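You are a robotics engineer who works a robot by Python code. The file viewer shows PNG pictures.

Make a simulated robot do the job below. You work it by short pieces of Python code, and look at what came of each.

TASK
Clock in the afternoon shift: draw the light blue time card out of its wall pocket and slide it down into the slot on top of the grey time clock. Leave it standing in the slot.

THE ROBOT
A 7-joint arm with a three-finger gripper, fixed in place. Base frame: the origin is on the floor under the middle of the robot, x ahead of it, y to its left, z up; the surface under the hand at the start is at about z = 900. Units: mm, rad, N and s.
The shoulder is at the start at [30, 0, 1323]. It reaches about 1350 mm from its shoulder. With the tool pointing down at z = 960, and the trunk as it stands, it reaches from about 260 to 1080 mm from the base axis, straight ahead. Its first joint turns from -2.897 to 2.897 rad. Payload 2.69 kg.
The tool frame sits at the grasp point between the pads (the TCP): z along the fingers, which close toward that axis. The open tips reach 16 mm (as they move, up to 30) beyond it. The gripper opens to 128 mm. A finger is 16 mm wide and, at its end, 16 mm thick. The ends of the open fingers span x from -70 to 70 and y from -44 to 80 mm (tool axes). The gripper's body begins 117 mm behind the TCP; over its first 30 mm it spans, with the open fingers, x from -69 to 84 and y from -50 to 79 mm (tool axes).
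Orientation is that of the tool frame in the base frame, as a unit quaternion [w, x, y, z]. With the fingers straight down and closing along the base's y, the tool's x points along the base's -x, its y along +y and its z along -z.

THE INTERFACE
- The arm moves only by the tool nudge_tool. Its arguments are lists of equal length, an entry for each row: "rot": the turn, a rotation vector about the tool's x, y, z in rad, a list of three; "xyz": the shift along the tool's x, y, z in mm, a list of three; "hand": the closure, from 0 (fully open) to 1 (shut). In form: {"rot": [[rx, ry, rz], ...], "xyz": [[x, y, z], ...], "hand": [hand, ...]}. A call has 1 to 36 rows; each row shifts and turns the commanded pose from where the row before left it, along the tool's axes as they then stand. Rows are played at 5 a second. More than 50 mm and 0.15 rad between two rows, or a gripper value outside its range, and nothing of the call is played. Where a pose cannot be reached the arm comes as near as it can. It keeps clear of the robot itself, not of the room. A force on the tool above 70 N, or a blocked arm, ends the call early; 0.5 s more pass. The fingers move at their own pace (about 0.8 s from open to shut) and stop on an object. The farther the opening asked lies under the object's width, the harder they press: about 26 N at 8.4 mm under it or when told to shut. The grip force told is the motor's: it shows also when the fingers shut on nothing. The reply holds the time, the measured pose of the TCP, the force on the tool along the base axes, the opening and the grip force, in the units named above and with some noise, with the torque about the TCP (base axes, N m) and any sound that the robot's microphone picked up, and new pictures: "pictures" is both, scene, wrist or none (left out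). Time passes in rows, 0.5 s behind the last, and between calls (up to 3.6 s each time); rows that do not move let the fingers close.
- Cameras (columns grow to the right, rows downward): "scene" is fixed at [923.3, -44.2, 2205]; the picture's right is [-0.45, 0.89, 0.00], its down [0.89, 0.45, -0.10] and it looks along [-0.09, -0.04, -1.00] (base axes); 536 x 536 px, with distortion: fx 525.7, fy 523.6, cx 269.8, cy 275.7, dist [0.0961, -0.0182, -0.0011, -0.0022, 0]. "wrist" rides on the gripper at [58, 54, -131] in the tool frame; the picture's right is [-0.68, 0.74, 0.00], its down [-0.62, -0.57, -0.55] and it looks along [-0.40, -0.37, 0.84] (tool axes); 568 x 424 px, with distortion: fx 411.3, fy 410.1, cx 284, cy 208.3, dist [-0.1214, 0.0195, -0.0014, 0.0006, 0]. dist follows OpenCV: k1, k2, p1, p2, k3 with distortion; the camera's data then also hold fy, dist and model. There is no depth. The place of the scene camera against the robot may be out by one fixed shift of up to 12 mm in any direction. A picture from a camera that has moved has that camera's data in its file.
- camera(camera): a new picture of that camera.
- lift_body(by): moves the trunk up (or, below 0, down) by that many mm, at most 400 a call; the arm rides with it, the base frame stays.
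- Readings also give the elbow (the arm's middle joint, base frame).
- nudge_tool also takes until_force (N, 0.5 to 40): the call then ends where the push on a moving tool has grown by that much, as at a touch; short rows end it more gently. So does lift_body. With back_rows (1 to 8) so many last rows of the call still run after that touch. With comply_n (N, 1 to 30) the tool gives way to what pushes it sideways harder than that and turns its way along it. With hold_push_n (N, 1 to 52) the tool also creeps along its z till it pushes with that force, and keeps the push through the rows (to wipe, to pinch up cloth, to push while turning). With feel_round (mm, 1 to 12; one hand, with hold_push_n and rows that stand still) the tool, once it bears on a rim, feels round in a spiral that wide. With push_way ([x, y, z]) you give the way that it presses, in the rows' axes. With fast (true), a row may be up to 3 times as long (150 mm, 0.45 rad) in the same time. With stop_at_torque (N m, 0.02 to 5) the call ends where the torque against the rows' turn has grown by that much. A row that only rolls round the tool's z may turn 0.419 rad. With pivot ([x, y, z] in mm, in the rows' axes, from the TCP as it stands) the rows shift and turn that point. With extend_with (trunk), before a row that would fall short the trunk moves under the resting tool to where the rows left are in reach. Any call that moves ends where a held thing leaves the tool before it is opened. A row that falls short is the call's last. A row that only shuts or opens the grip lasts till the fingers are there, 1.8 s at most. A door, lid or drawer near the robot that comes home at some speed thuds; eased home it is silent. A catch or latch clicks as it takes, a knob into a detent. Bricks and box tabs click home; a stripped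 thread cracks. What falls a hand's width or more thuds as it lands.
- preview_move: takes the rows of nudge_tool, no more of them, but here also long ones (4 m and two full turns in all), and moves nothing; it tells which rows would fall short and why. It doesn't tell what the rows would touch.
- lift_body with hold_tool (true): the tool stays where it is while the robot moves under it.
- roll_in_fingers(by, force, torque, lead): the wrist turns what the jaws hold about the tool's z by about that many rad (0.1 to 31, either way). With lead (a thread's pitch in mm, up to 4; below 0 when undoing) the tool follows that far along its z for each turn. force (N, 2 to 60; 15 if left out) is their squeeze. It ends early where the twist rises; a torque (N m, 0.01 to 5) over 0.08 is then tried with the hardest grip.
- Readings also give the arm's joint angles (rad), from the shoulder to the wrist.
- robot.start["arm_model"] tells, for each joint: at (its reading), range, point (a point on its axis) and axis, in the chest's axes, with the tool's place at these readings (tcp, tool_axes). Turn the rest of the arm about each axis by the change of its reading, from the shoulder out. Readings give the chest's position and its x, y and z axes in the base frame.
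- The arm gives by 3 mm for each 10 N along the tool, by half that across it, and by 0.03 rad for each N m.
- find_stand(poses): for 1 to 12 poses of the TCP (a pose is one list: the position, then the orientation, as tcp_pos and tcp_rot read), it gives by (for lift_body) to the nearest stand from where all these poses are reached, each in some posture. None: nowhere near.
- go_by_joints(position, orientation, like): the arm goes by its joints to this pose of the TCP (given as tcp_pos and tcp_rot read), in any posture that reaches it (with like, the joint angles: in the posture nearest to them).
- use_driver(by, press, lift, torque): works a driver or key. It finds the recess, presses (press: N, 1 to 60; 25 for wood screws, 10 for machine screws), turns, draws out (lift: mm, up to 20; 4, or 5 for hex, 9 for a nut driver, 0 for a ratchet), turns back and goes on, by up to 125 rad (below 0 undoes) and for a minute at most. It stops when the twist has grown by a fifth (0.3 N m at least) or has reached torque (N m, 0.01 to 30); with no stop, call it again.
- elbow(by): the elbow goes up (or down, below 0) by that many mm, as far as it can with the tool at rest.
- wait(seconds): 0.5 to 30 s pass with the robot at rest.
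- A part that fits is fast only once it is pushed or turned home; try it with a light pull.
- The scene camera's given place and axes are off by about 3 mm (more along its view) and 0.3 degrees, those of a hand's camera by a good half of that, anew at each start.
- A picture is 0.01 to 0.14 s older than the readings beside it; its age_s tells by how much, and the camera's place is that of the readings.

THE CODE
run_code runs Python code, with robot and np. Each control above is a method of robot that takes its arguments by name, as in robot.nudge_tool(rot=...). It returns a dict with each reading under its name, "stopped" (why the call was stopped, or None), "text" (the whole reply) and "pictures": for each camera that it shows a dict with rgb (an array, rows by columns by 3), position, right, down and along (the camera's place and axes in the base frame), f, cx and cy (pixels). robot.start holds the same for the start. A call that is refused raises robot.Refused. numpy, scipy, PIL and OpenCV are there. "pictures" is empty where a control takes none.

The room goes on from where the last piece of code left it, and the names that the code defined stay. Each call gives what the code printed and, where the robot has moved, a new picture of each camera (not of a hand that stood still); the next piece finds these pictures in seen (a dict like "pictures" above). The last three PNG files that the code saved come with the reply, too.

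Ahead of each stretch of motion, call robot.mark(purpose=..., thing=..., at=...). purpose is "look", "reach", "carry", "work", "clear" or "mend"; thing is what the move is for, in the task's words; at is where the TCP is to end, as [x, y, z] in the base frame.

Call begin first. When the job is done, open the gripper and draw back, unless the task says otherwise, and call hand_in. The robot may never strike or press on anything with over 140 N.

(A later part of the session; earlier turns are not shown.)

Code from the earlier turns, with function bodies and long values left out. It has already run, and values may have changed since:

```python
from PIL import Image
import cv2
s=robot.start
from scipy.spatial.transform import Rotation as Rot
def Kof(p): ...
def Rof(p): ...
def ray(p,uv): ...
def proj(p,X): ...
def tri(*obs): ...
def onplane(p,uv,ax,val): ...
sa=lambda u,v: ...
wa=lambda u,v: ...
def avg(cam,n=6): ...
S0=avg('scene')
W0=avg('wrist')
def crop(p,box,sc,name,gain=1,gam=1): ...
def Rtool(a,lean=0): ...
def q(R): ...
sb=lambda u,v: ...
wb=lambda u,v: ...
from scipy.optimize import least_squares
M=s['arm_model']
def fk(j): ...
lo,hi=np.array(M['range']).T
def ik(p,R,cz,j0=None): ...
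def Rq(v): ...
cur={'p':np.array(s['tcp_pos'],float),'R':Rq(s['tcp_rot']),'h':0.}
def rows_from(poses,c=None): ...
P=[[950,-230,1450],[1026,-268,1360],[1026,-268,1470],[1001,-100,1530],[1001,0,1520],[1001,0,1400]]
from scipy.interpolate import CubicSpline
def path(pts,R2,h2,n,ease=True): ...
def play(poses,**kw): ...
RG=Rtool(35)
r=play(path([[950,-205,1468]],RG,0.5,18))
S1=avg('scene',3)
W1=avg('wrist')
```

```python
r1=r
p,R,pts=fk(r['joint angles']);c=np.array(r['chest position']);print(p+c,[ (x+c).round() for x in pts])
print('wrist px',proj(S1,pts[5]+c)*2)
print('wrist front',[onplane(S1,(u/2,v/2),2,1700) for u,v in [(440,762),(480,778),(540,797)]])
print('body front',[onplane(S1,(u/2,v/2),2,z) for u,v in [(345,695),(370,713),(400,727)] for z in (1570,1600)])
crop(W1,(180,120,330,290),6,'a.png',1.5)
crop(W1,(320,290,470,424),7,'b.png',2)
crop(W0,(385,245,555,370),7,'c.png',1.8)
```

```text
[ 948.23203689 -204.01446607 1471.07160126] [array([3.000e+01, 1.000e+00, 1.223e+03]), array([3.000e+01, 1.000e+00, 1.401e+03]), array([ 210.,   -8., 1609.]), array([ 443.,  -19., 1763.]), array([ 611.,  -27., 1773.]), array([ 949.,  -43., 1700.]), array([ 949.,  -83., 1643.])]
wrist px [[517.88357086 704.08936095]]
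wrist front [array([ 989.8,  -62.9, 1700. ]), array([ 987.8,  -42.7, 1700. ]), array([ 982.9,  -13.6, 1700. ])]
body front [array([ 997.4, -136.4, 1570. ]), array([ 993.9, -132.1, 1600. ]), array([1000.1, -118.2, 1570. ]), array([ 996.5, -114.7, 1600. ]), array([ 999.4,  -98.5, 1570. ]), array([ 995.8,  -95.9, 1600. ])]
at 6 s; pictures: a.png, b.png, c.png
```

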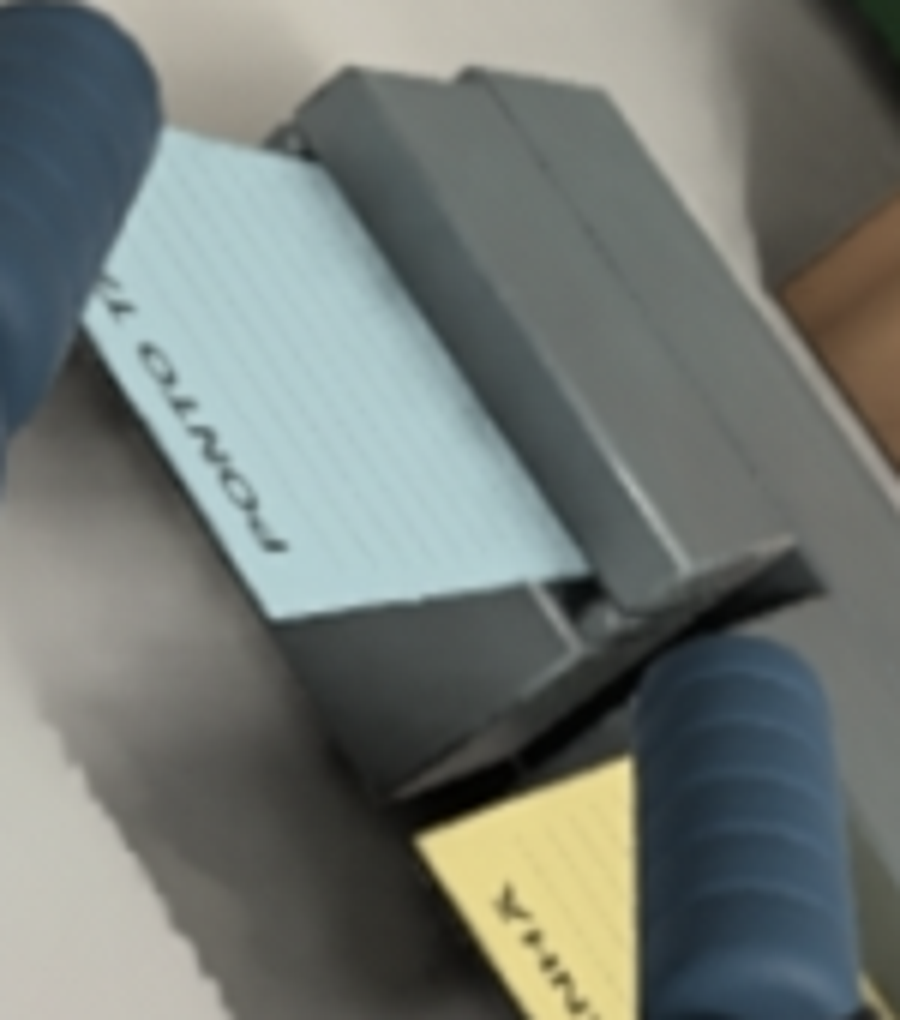

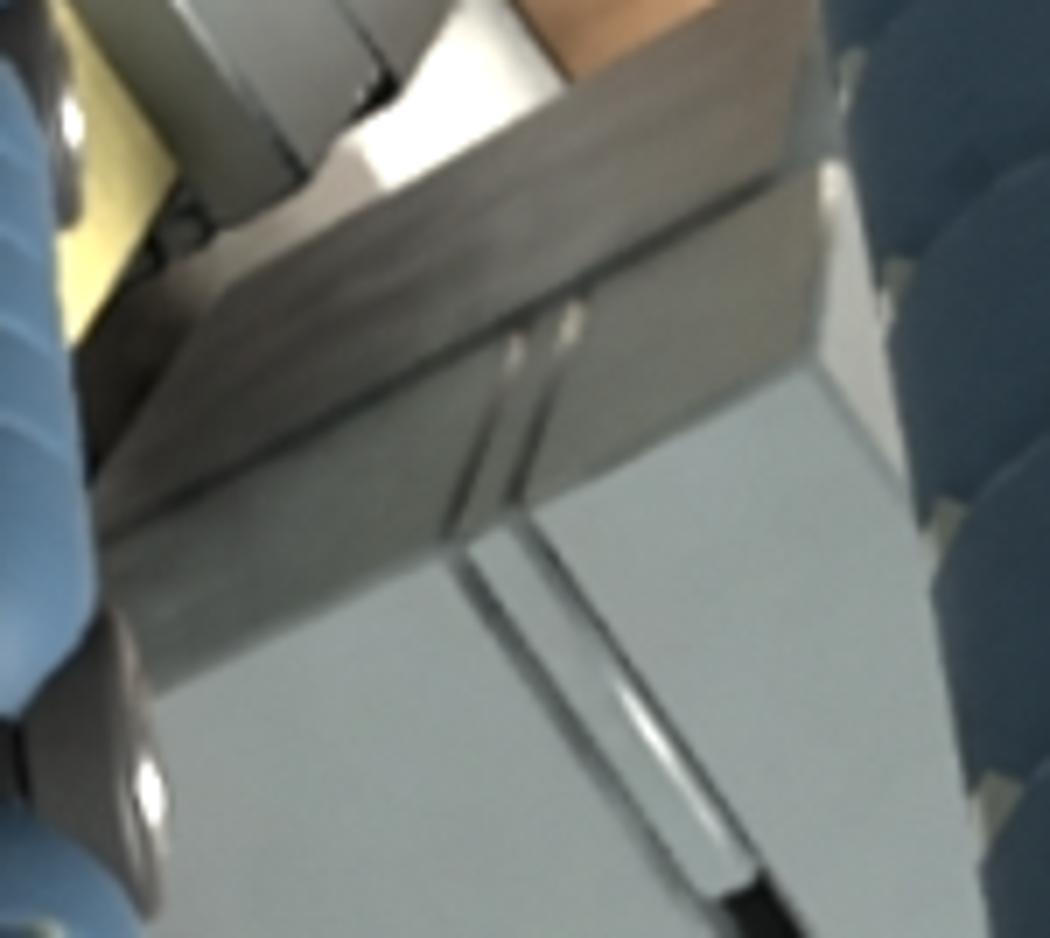

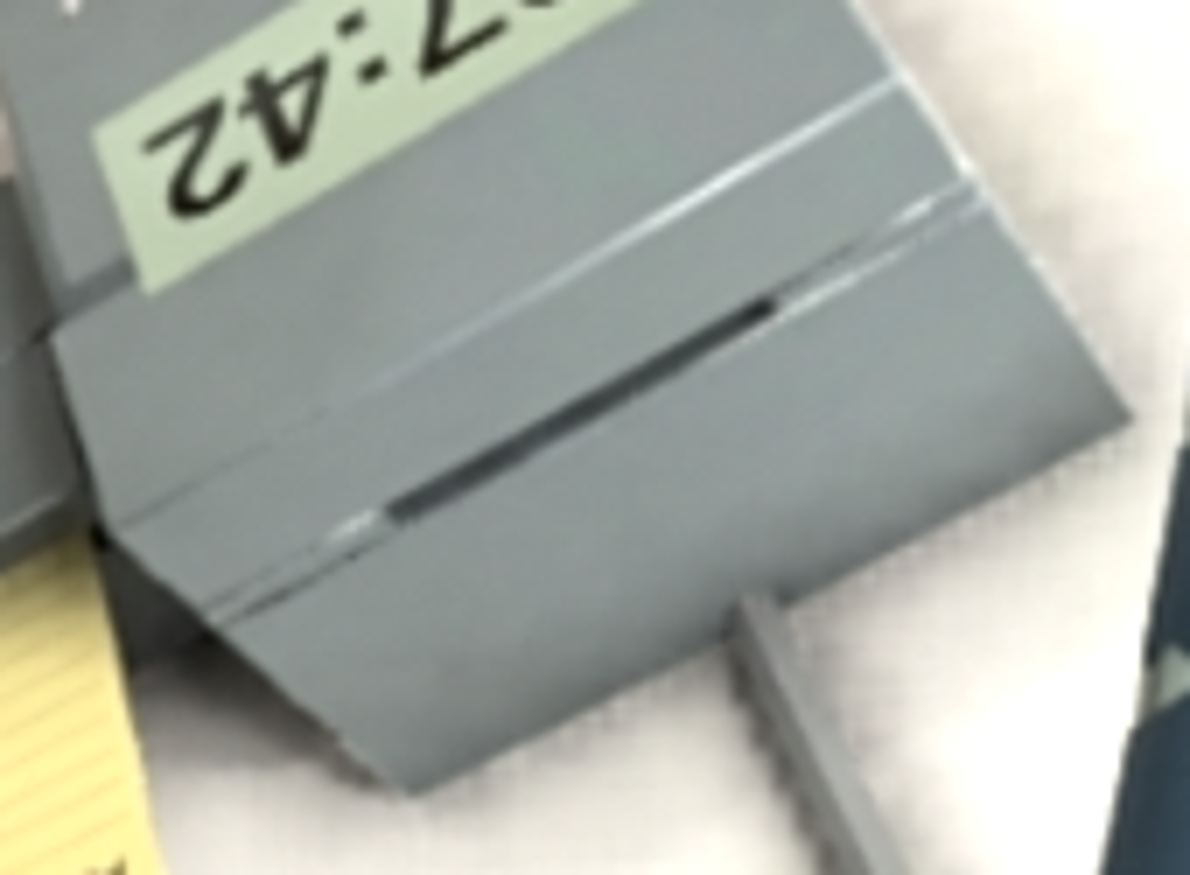

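```python
def cc(x0,y0,sc): return lambda u,v:(x0+(u+.5)/sc-.5,y0+(v+.5)/sc-.5)
a1=cc(180,120,6);b1=cc(320,290,7);c0=cc(385,245,7);sc_=cc(190,325,7)
obs={'blue top +y':(wb(275,1032),a1(275,622),sb(470,310)),
'yel top -y':(wb(385,977),a1(413,835),sb(575,358)),
'pocket front top':(wb(248,608),a1(690,570),sb(628,305)),
'slot -y':(c0(388,516),b1(738,885),sc_(413,325)),
'strip -y':(c0(212,620),b1(482,530),sc_(245,240)),
'front top -y':(c0(112,530),b1(812,358),sc_(322,90)),
'front low -y':(c0(52,338),b1(830,165),None)}
for k,(a,b,c) in obs.items():
    print(k,tri((W0,a),(W1,b)), tri((S0,c),(W1,b)) if c else '')
for x in [1020,1023,1026]:
    print(x,[onplane(W1,a1(*u),0,x) for u in [(275,622),(82,315),(592,572),(325,163),(165,125)]])
```

```text
blue top +y (array([1029.6, -235.1, 1376.2]), [2.2, 2.2]) (array([1027. , -229.6, 1383.1]), [2.2, 2.2])
yel top -y (array([1031.3, -206.5, 1374.1]), [1.5, 1.5]) (array([1025.7, -204.3, 1386. ]), [0.2, 0.2])
pocket front top (array([1031. , -227.5, 1259.7]), [1.8, 1.8]) (array([1024.1, -222. , 1279.6]), [1.3, 1.3])
slot -y (array([1007.5,  -46.5, 1333.2]), [1.2, 1.2]) (array([1005.4,  -44.2, 1334. ]), [3.2, 3.2])
strip -y (array([1008.5,  -90.7, 1334. ]), [1.0, 1.0]) (array([1005.4,  -88.6, 1336.7]), [3.5, 3.5])
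front top -y (array([ 970.2,  -90.6, 1333. ]), [1.5, 1.5]) (array([ 967.2,  -88.4, 1335.8]), [3.8, 3.8])
front low -y (array([ 970.8,  -91.2, 1276.2]), [1.8, 1.8]) 
1020 [array([1020. , -228.9, 1395.5]), array([1020. , -268.1, 1394.5]), array([1020. , -225.3, 1320.3]), array([1020. , -292.5, 1317.3]), array([1020. , -296.6, 1352.3])]
1023 [array([1023. , -230.2, 1390.3]), array([1023. , -270.3, 1389.3]), array([1023. , -226.4, 1313.3]), array([1023. , -295.3, 1310.3]), array([1023. , -299.5, 1346.1])]
1026 [array([1026. , -231.4, 1385.1]), array([1026. , -272.4, 1384.1]), array([1026. , -227.6, 1306.3]), array([1026. , -298.1, 1303.2]), array([1026. , -302.3, 1339.8])]
at 6 s; pictures: none, as the robot has not moved
```

```python
r2=play(path([[1000,-213,1456],[1030,-223,1434]],RG,0.55,7))
S2=avg('scene',3);W2=avg('wrist')
crop(W2,(150,80,400,330),4,'a.png',1.5)
crop(S2,(60,260,340,500),4,'b.png',1.3)
```

```text
stopped: None
time_s: 7.7
tcp_pos: [1028.7, -224.3, 1435.7]
tcp_rot: [-0.216, -0.674, 0.674, -0.213]
ft_force: [-0.1, 0.0, -0.2]
ft_torque: [0.0, 0.02, 0.01]
gripper_width: 57.3
grip_force: 0.0
joint angles: [0.063, 1.009, 0.007, 0.621, -0.616, 1.484, -1.585]
elbow: [522.3, -30.5, 1653.9]
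joints allow a turn about the tool's z of: [4.538, -1.396]
trunk travel left (down, up): [-349.0, 1.0]
chest position: [0.2, 0.6, 1400.6]
chest axes: [[1.0, -0.0004, -0.0001], [0.0004, 1.0, 0.0], [0.0001, 0.0, 1.0]]
at 8 s; pictures: scene, wrist, a.png, b.png
```

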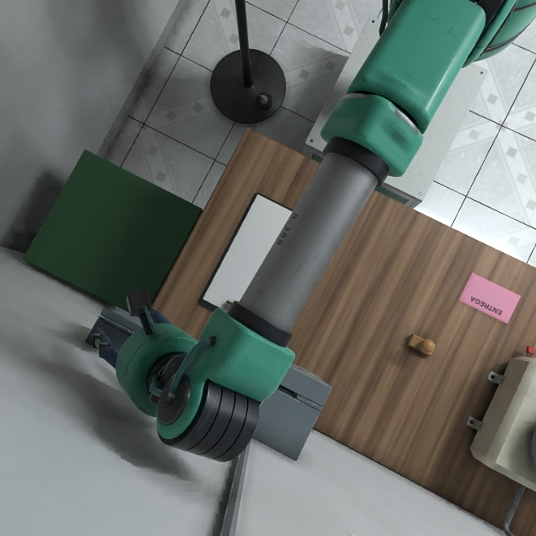

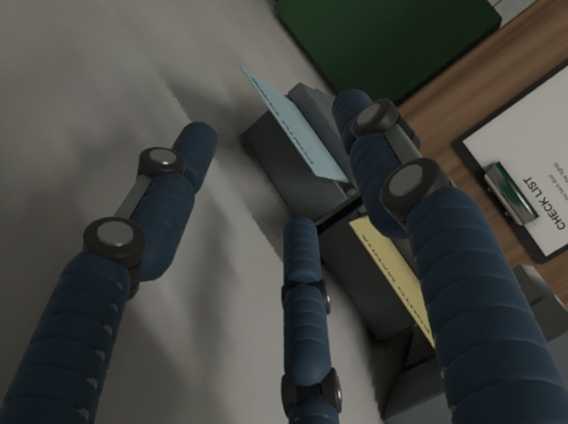

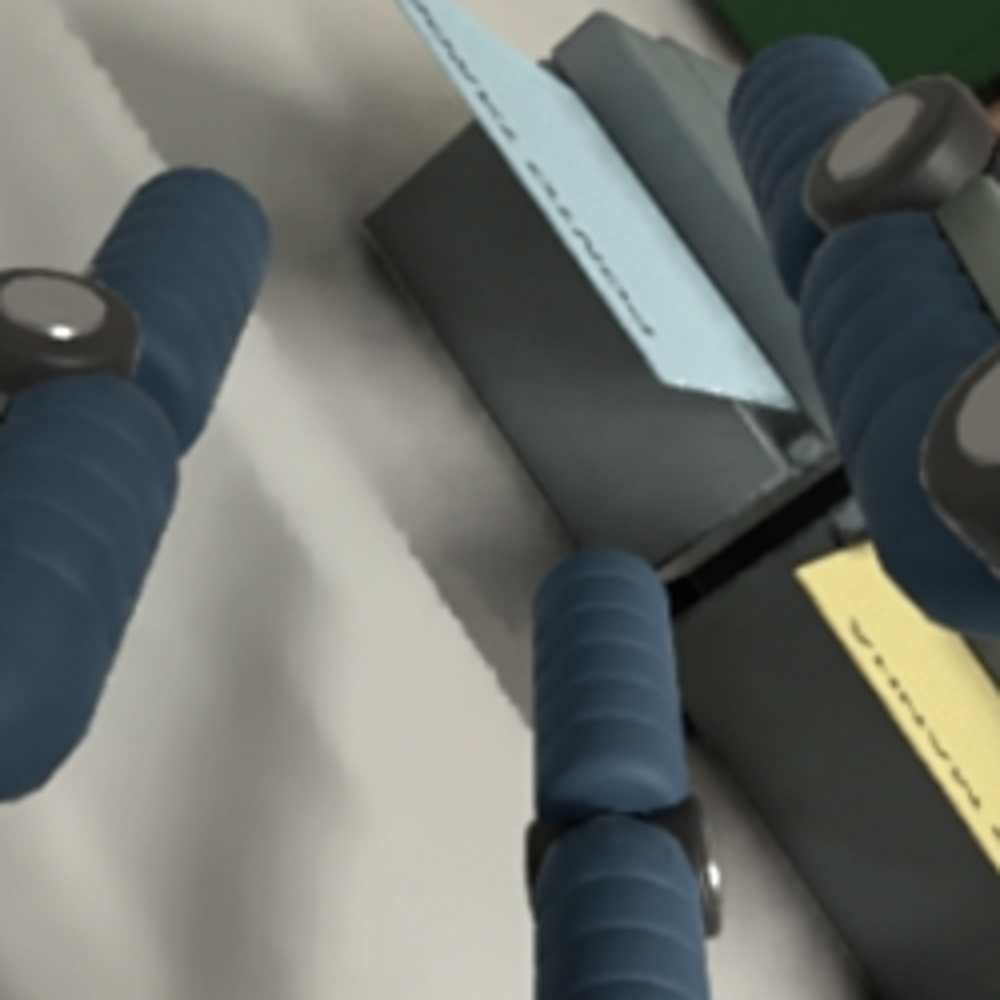

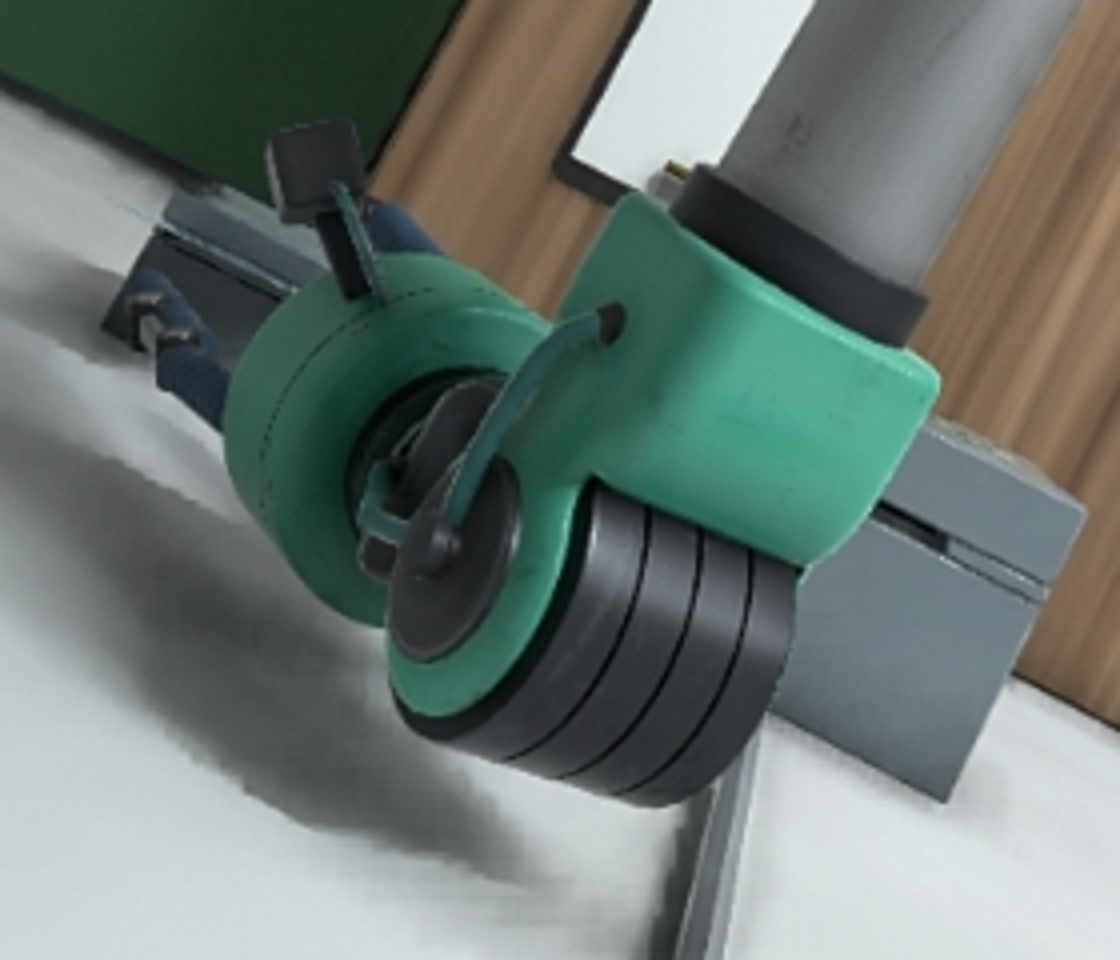

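```python
a2=cc(150,80,4)
for k,o in {'blue top +y':[(W1,a1(275,622)),(W2,a2(662,382))],'yel top -y':[(W1,a1(413,835)),(W2,a2(794,570))],
 'pocket front top -y':[(W1,a1(352,67)),(W2,a2(600,12))],'pocket slit back +y':[(W1,a1(578,652)),(W2,a2(787,470))],'pocket wall +y':[(W1,a1(385,800)),(S0,sb(482,577))],'pocket wall -y':[(W2,a2(362,222)),(S0,sb(82,372))],'pocket floor -y':[(W1,a1(470,68)),(W2,a2(662,37))]}.items(): print(k,tri(*o))
X=tri((W1,a1(275,622)),(W2,a2(662,382)))[0]
print('blue -y',onplane(W2,(239.5,64),2,X[2]))
def totool(p,r):
    R=Rq(r['tcp_rot']).inv();t=dict(p);t['position']=R.apply(p['position']-np.array(r['tcp_pos']))
    for k in['right','down','along']:t[k]=R.apply(p[k])
    return t
T2=totool(W2,r2);print(T2['position'])
def overlay(p,box,sc,name,lines,gain=1.6):
    crop(p,box,sc,name,gain);im=np.array(Image.open(name))
    for L,c in lines:
        u=(proj(p,np.array(L))-box[:2]+.5)*sc-.5
        cv2.polylines(im,[u.round().astype(np.int32)],False,c,1,cv2.LINE_AA)
    Image.fromarray(im).save(name)
L=[]
rr=57.3/2+8
for an in [90,210,330]:
    c=rr*np.array([np.cos(np.radians(an)),np.sin(np.radians(an))])
    for z,col in [(-10,(255,0,0)),(0,(255,255,0)),(10,(0,255,0)),(20,(0,255,255)),(30,(255,255,255))]:
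        L.append(([[c[0]+8*np.cos(t),c[1]+8*np.sin(t),z] for t in np.linspace(0,6.29,30)],col))
overlay(T2,(120,50,420,330),4,'a.png',L)
crop(W2,(225,50,365,205),7,'b.png',1.6)
```

```text
blue top +y (array([1031.1, -233.5, 1376.3]), [0.1, 0.1])
yel top -y (array([1030.6, -204.7, 1377.5]), [0.3, 0.3])
pocket front top -y (array([1028.5, -321.1, 1266.5]), [0.2, 0.2])
pocket slit back +y (array([1050.3, -225. , 1271.3]), [0.1, 0.1])
pocket wall +y (array([1090. , -222.7, 1275.4]), [1.3, 1.3])
pocket wall -y (array([1088.4, -315.4, 1283.4]), [1.1, 1.1])
pocket floor -y (array([1028.9, -326. , 1218.5]), [0.2, 0.2])
blue -y [1029.7 -307.9 1376.3]
[  57.74068862   54.00028454 -130.02785143]
at 8 s; pictures: a.png, b.png
```

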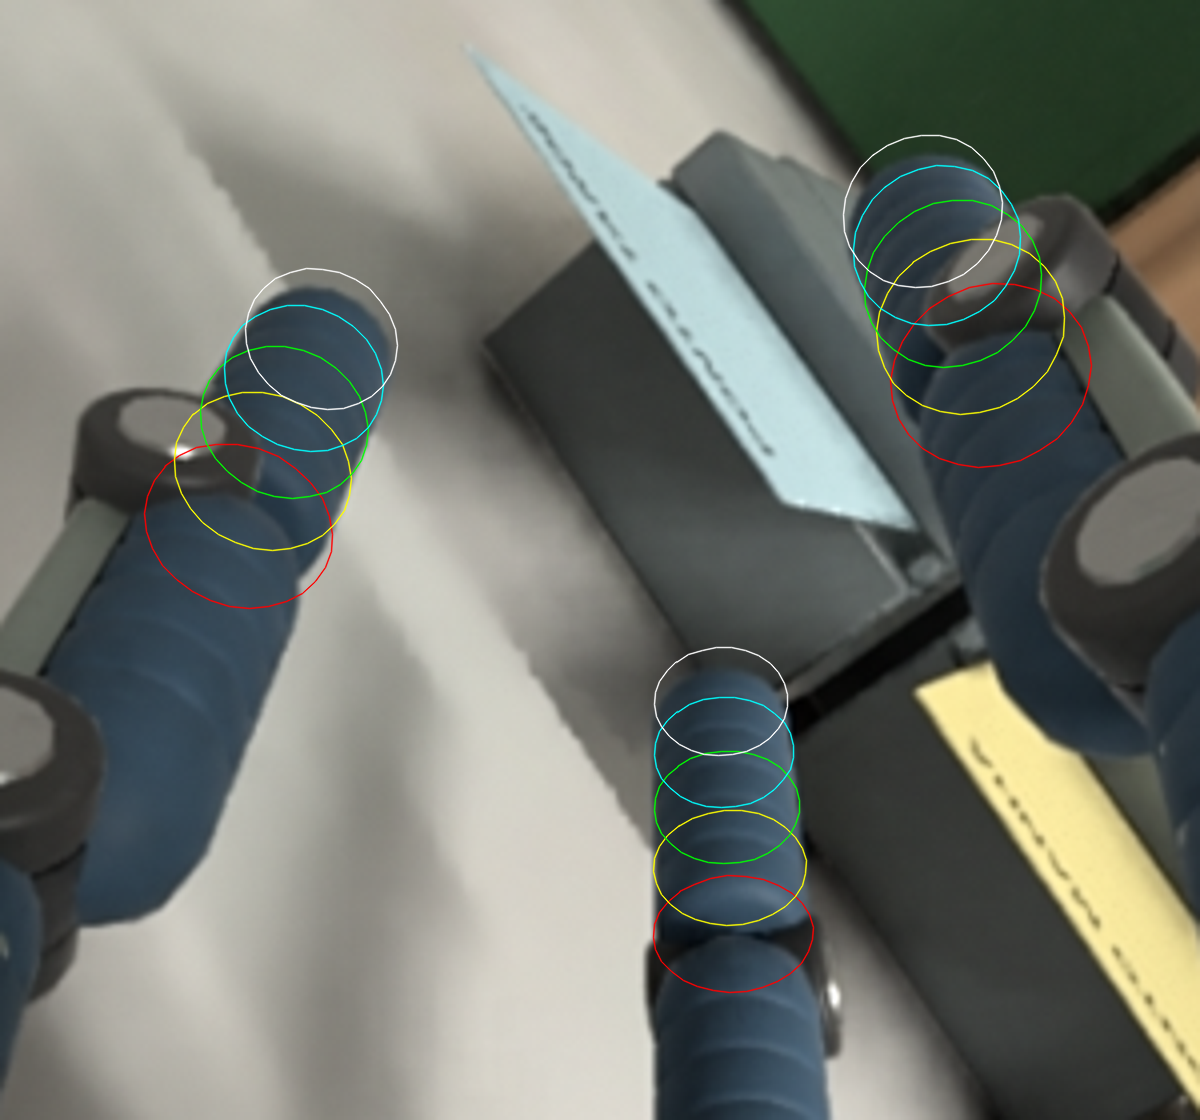

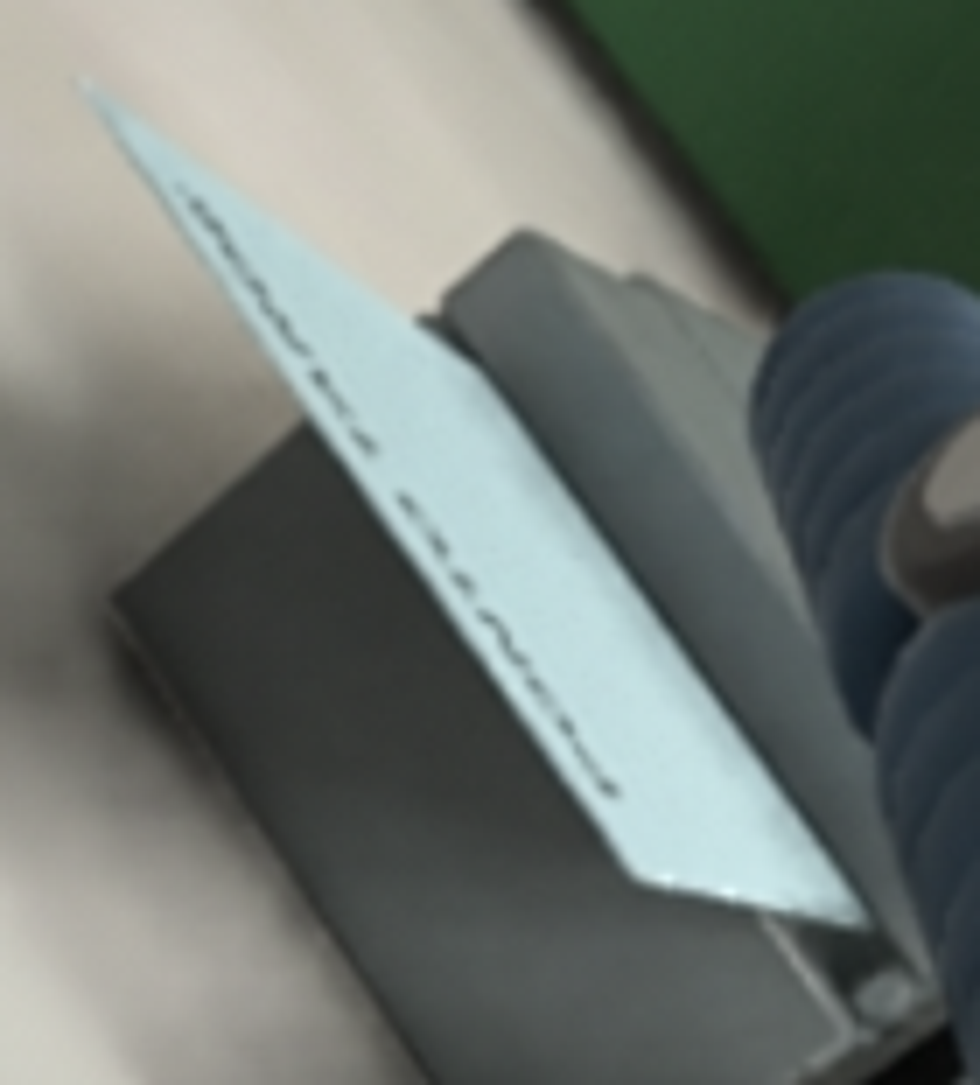

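```python
b2=cc(225,50,7)
def pl(p,a,b):
    o,d1=ray(p,a);_,d2=ray(p,b);n=np.cross(d1,d2);n/=np.linalg.norm(n);return n,n@o
def line_at(pls,z):
    A=np.array([n[:2] for n,c in pls]);b=np.array([c-n[2]*z for n,c in pls]);return np.linalg.lstsq(A,b,rcond=None)[0].round(1)
e1=[pl(W1,a1(275,622),a1(592,574)),pl(W2,b2(636,880),b2(875,930))]
e2=[pl(W1,a1(165,125),a1(325,163)),pl(W2,b2(78,72),b2(478,368))]
for z in [1376,1320,1270,1218]: print(z,line_at(e1,z),line_at(e2,z))
print(onplane(W2,b2(76,72),2,1376.3))
print('lip',onplane(W2,b2(478,368),2,1270),onplane(W2,b2(875,930),2,1270),onplane(W1,a1(325,163),2,1270),onplane(W1,a1(592,574),2,1270))
print('wall',onplane(W2,b2(108,598),2,1270),onplane(W1,a1(385,800),2,1270))
print(Rtool(35,6.5).as_matrix().round(3))
```

```text
1376 [1031.1 -233.5] [1030.2 -311.7]
1320 [1037.4 -233.7] [1036.5 -312.7]
1270 [1043.  -233.9] [1042.2 -313.5]
1218 [1048.9 -234.1] [1048.  -314.5]
[1030.2 -311.4 1376.3]
lip [1041.4 -310.9 1270. ] [1042.  -232.8 1270. ] [1040.1 -311.1 1270. ] [1041.7 -233.2 1270. ]
wall [1094.1 -320.  1270. ] [1093.5 -224.7 1270. ]
[[-0.065 -0.994  0.093]
 [-0.819 -0.    -0.574]
 [ 0.57  -0.113 -0.814]]
at 8 s; pictures: none, as the robot has not moved
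```

```python
cur['p']=np.array(r2['tcp_pos'])
RL=Rtool(35,6.3)
ps=path([[1033.2,-265.5,1371]],RL,0.68,7)
ps+=[(ps[-1][0],RL,1.0)]*3
r3=play(ps)
W3=avg('wrist')
crop(W3,(0,0,568,424),2,'a.png',1.6)
```

```text
stopped: None
time_s: 10.8
tcp_pos: [1032.8, -264.3, 1370.9]
tcp_rot: [-0.173, -0.661, 0.686, -0.25]
ft_force: [1.3, -0.7, -0.4]
mean force: [1.27, 0.25, 0.23]
ft_torque: [-0.05, -0.17, 0.05]
gripper_width: 5.4
grip_force: 24.5
joint angles: [0.106, 0.909, 0.112, 0.784, -0.637, 1.223, -1.452]
elbow: [503.6, -50.2, 1672.2]
joints allow a turn about the tool's z of: [4.538, -1.571]
trunk travel left (down, up): [-349.0, 1.0]
chest position: [0.6, 0.5, 1400.5]
chest axes: [[1.0, -0.0004, -0.0004], [0.0004, 1.0, 0.0001], [0.0004, -0.0001, 1.0]]
at 11 s; pictures: scene, wrist, a.png
```

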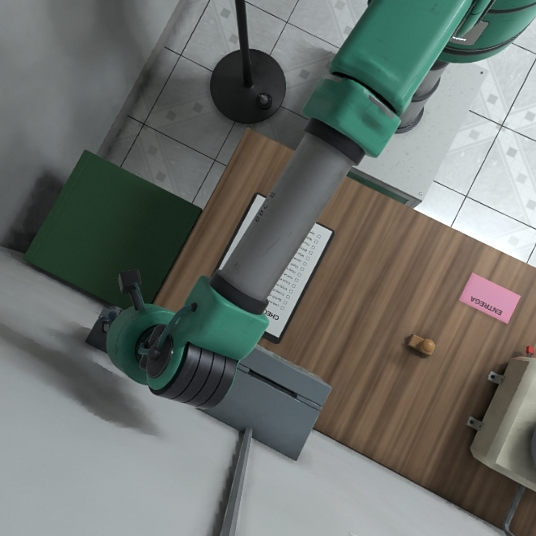

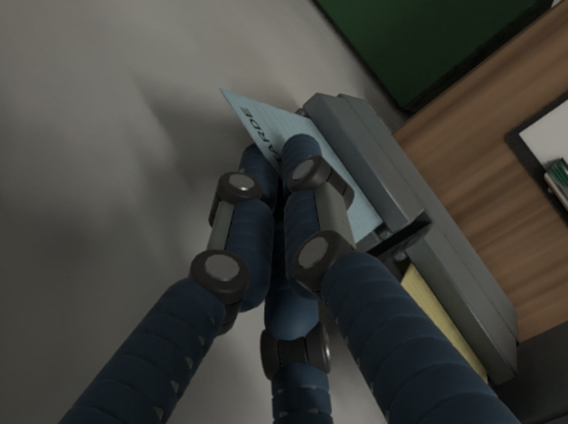

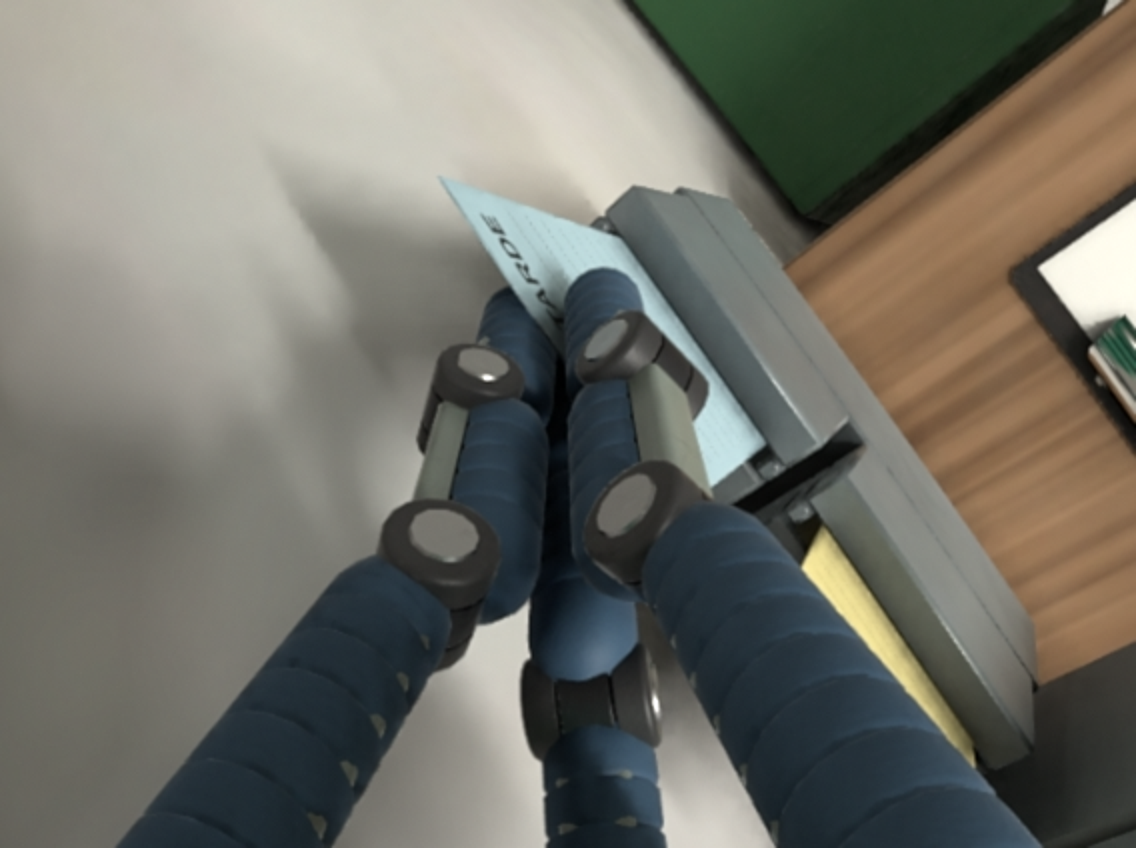

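```python
up=np.array([-np.sin(np.radians(5.3)),0,np.cos(np.radians(5.3))])
tgt=cur['p']+up*115
robot.mark(purpose='carry',thing='light blue time card',at=[1010,5,1440])
r4=play(path([tgt],RL,1.0,9))
W4=avg('wrist')
crop(W4,(0,0,568,424),2,'a.png',1.6)
crop(W4,(200,70,430,290),5,'b.png',1.6)
```

```text
stopped: None
time_s: 13.0
tcp_pos: [1022.1, -265.0, 1487.3]
tcp_rot: [-0.175, -0.662, 0.685, -0.248]
ft_force: [0.3, 0.3, -0.7]
ft_torque: [0.0, 0.02, -0.04]
gripper_width: 5.4
grip_force: 25.1
joint angles: [0.108, 0.89, 0.035, 0.709, -0.607, 1.368, -1.559]
elbow: [488.8, -50.8, 1701.7]
joints allow a turn about the tool's z of: [4.538, -1.396]
trunk travel left (down, up): [-349.0, 1.0]
chest position: [0.4, 0.5, 1400.5]
chest axes: [[1.0, -0.0004, -0.0002], [0.0004, 1.0, 0.0], [0.0002, 0.0, 1.0]]
at 13 s; pictures: scene, wrist, a.png, b.png
```

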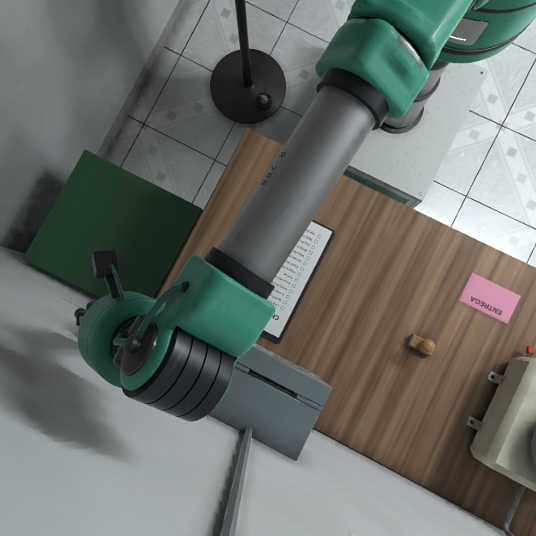

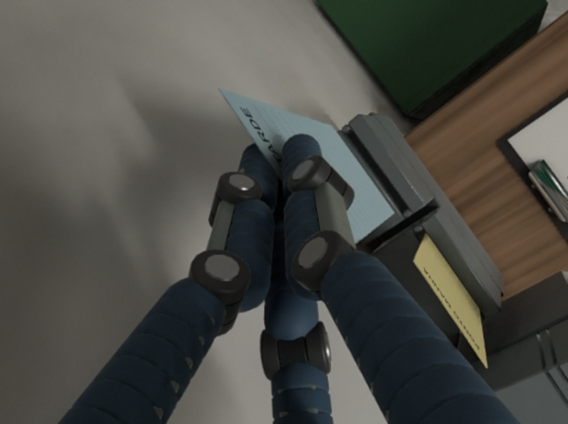

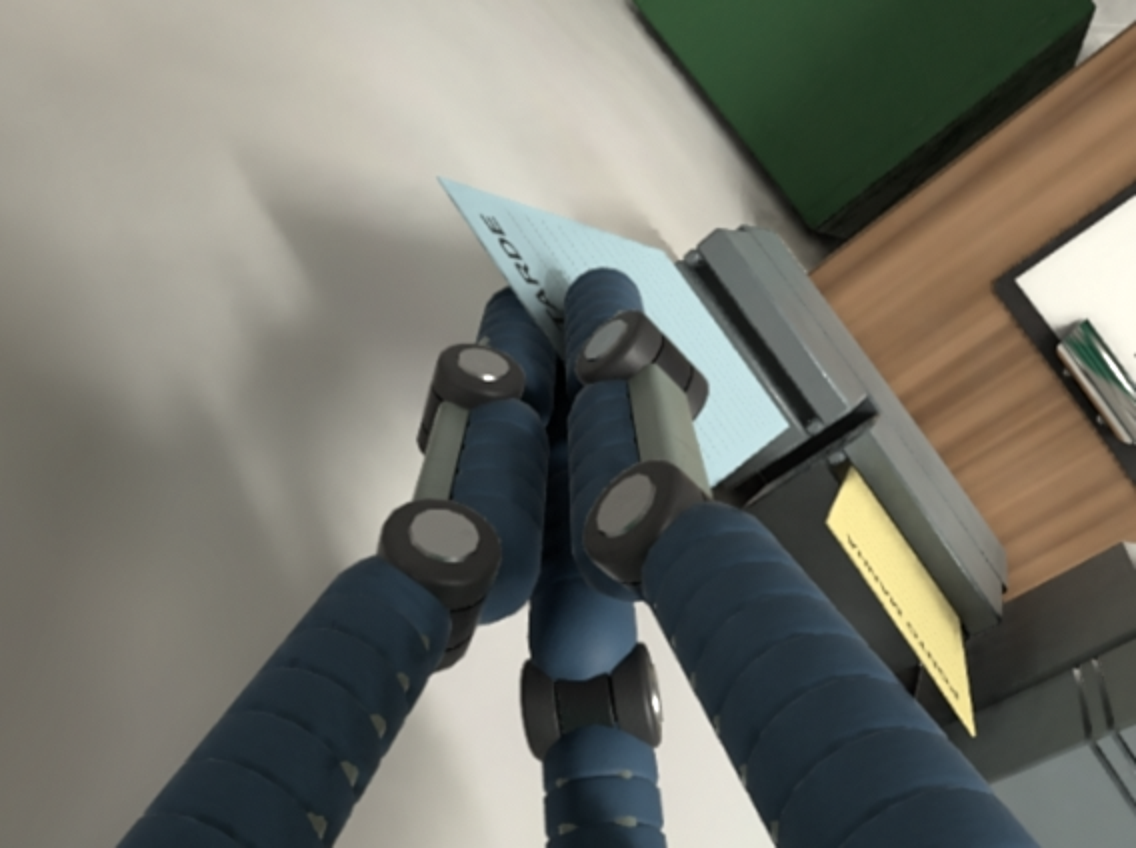

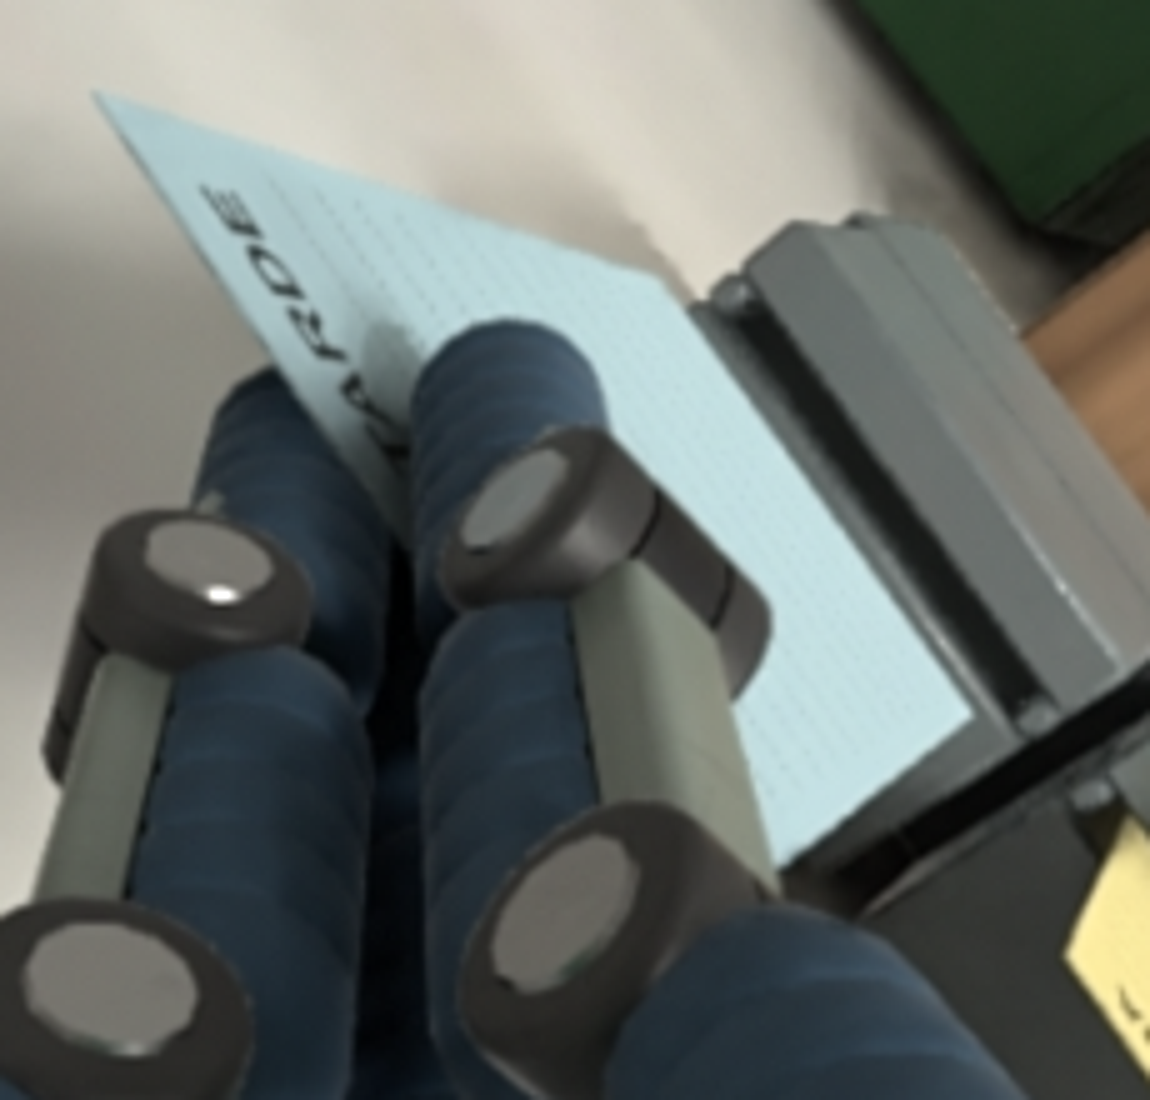

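```python
from scipy.ndimage import map_coordinates,gaussian_filter1d
def edgepts(p,a,b,n=25,w=3,ch=None):
    g=p['rgb'].mean(2) if ch is None else p['rgb']@np.array(ch,float)
    a=np.array(a);b=np.array(b);d=(b-a)/np.linalg.norm(b-a);nn=np.array([-d[1],d[0]]);ts=np.linspace(-w,w,int(20*w)+1);out=[]
    for t in np.linspace(.08,.92,n):
        c=a+(b-a)*t;Pp=c+ts[:,None]*nn
        v=map_coordinates(g,[Pp[:,1],Pp[:,0]],order=3);gr=np.abs(gaussian_filter1d(v,5,order=1))
        out.append(Pp[np.argmax(gr)])
    return np.array(out)
b4=cc(200,70,5);T4=totool(W4,r4);print(T4['position'])
E={'top':edgepts(W4,b4(93,90),b4(265,355),ch=[-1,0,1]),'s1':edgepts(W4,b4(100,92),b4(658,277),ch=[-1,0,1]),'bot':edgepts(W4,b4(695,325),b4(973,715)),'s2':edgepts(W4,b4(973,715),b4(785,865))}
# card frame: origin top middle, x normal (to the wall), y width, z up
R0=RG.inv()
def card(x):
    R=R0*Rot.from_rotvec(x[3:6]);L=x[6];w=x[7]/2
    return x[:3]+R.apply([[0,-w,0],[0,w,0],[0,w,-L],[0,-w,-L]])
def res(x,sig):
    C=card(x);o=T4['position'];out=[]
    for k,(i,j) in {'top':(0,1),'s2':(1,2),'bot':(2,3),'s1':(3,0)}.items():
        n=np.cross(C[i]-o,C[j]-o);n/=np.linalg.norm(n)
        out+=[411*n@ray(T4,u)[1]/1.0 for u in E[k]]
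    return np.r_[out,(x[7]-78)/.3,x[4]/sig,x[5]/sig]
for sig in [1,.003,.01]:
    f=least_squares(res,[8,2.7,0,0,0,0,160,78],args=(sig,),loss='soft_l1');x=f.x
    print(sig,x[:3].round(1),np.degrees(x[3:6]).round(2),x[6:].round(1),f.cost);print(RG.apply(card(x)).round(1))
CX=x
crop(W4,(480,260,568,424),6,'a.png',2.2)
```

```text
[  58.31634997   55.08069224 -128.98810282]
1 [10.1  5.2  2.8] [-0.32 -0.39 -0.18] [157.8  78. ] 0.4660982098009452
[[  -5.3  -48.9    3.7]
 [  -5.    29.1    3.3]
 [  -3.9   28.3 -154.6]
 [  -4.2  -49.7 -154.1]]
0.003 [9.9 5.  3.4] [-0.2  -0.16 -0.02] [154.2  78. ] 1.3609446058076018
[[  -5.   -49.     3.1]
 [  -5.    29.     2.8]
 [  -4.6   28.4 -151.5]
 [  -4.6  -49.6 -151.2]]
0.01 [10.   5.1  2.9] [-0.29 -0.34 -0.12] [156.9  78. ] 0.6846124125214321
[[  -5.2  -48.9    3.6]
 [  -5.1   29.1    3.2]
 [  -4.1   28.3 -153.7]
 [  -4.3  -49.7 -153.4]]
at 13 s; pictures: a.png
```

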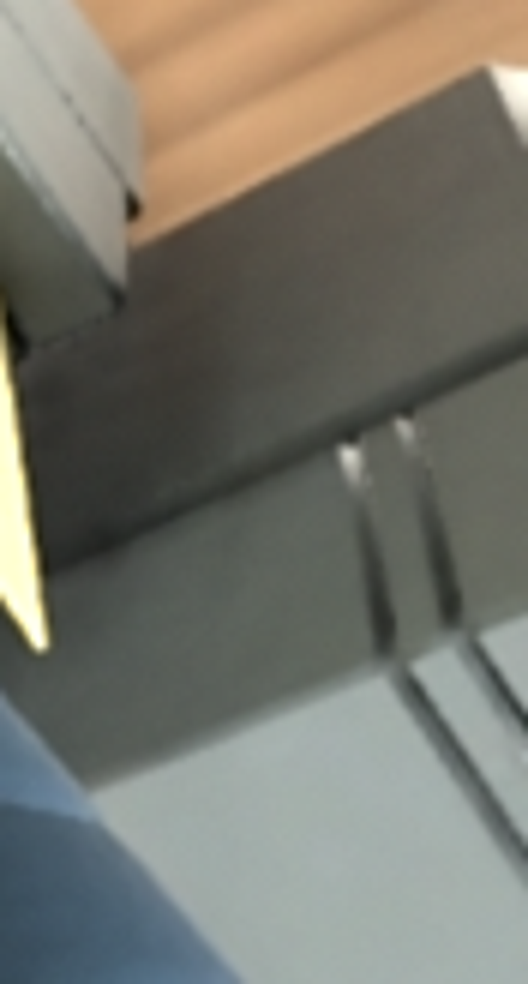

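```python
rc=robot.camera(camera='wrist');print(rc['text']);print(cur['p'],q(cur['R']))
T0=totool(W0,s);print(T0['position'])
def toolpose(W):
    R=Rot.from_matrix(Rof(W))*Rot.from_matrix(Rof(T0)).inv();return W['position']-R.apply(T0['position']),R
for W in [W1,W2,W3,W4]:
    p,R=toolpose(W);print(p.round(1),np.degrees((R*RG.inv()).as_rotvec()).round(2))
T4=T0
f=least_squares(res,CX,args=(.02,),loss='soft_l1');CX=f.x;print(RG.apply(card(CX)).round(1))
a4=cc(480,260,6)
print(tri((W1,b1(482,530)),(W4,a4(424,648))),tri((W0,c0(212,620)),(W1,b1(482,530)),(W4,a4(424,648))))
print('strip low',tri((W1,b1(548,315)),(W4,a4(374,430))))
print([onplane(S0,sc_(*u),2,1334) for u in [(245,240),(413,325),(747,500),(920,587),(420,311),(407,339)]])
print([onplane(W0,c0(*u),2,1334) for u in [(212,620),(388,516),(775,303),(985,190)]])
print([onplane(W1,b1(*u),2,1334) for u in [(482,530),(715,897),(765,872)]])
```

```text
taken
[1022.57738244 -265.5        1485.50834029] [0.17525255796593328, 0.6616766834156074, -0.6850449189114516, 0.2493671322049524]
[  57.4   52.9 -130.5]
[ 948.4 -206.5 1470.6] [-0.26  0.02 -0.2 ]
[1027.8 -225.  1435.6] [-0.41  0.16  0.08]
[1033.6 -266.7 1371.8] [ 0.06 -6.66  0.09]
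[1020.  -267.  1486.4] [-0.09 -6.19  0.11]
[[  -3.2  -46.8    4.1]
 [  -2.8   31.2    4. ]
 [  -1.7   30.9 -153.5]
 [  -2.1  -47.1 -153.4]]
(array([1008.6,  -90.7, 1333.2]), [1.3, 1.3]) (array([1008.3,  -91. , 1333.6]), [0.5, 1.6, 1.1])
strip low (array([1008.9,  -91.9, 1277.4]), [1.4, 1.4])
[array([1003.1,  -86.4, 1334. ]), array([1002.7,  -42.5, 1334. ]), array([1003.1,   44.8, 1334. ]), array([1002.5,   89.1, 1334. ]), array([ 999.1,  -42.5, 1334. ]), array([1006.2,  -42.3, 1334. ])]
[array([1007.3,  -91.1, 1334. ]), array([1005.1,  -46.7, 1334. ]), array([1006.5,   41.9, 1334. ]), array([1008.8,   86.8, 1334. ])]
[array([1009.3,  -89.9, 1334. ]), array([1011. ,  -45.7, 1334. ]), array([1005.,  -46., 1334.])]
at 13 s; pictures: none, as the robot has not moved
```

```python
ps=path([[1014,-250,1528],[1010.5,-195,1546],[1010.5,-80,1540],[1011,6.5,1503]],RG,1.0,15)
print(np.array([p[0] for p in ps]).round())
r5=play(ps)
W5=avg('wrist');S5=avg('scene',3)
crop(W5,(290,70,450,260),6,'a.png',1.8)
p5,R5=toolpose(W5);print(p5,np.degrees((R5*RG.inv()).as_rotvec()));print((p5+R5.apply(card(CX))).round(1))
```

```text
[[1022. -265. 1490.]
 [1019. -262. 1501.]
 [1016. -257. 1518.]
 [1013. -244. 1533.]
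 [1011. -220. 1543.]
 [1010. -188. 1547.]
 [1010. -156. 1548.]
 [1010. -125. 1548.]
 [1010.  -95. 1544.]
 [1011.  -68. 1536.]
 [1011.  -44. 1527.]
 [1011.  -23. 1518.]
 [1011.   -7. 1510.]
 [1011.    3. 1505.]
 [1011.    6. 1503.]]
stopped: None
time_s: 16.5
tcp_pos: [1010.0, 5.1, 1503.4]
tcp_rot: [0.213, 0.675, -0.674, 0.214]
ft_force: [0.1, -0.3, 0.5]
ft_torque: [-0.03, 0.0, -0.03]
gripper_width: 5.4
grip_force: 24.5
joint angles: [-0.169, 1.016, -0.035, 0.536, -0.611, 1.71, -1.463]
elbow: [510.4, 84.2, 1658.7]
joints allow a turn about the tool's z of: [4.538, -1.396]
trunk travel left (down, up): [-349.0, 1.0]
chest position: [0.5, 0.7, 1400.6]
chest axes: [[1.0, -0.0004, -0.0003], [0.0004, 1.0, -0.0001], [0.0003, 0.0001, 1.0]]
[1010.42235869    6.22905002 1503.73204134] [-0.2620857  -0.0282642   0.10891996]
[[1007.3  -40.6 1508. ]
 [1007.5   37.4 1507.6]
 [1008.7   36.4 1350.1]
 [1008.5  -41.6 1350.6]]
at 16 s; pictures: scene, wrist, a.png
```

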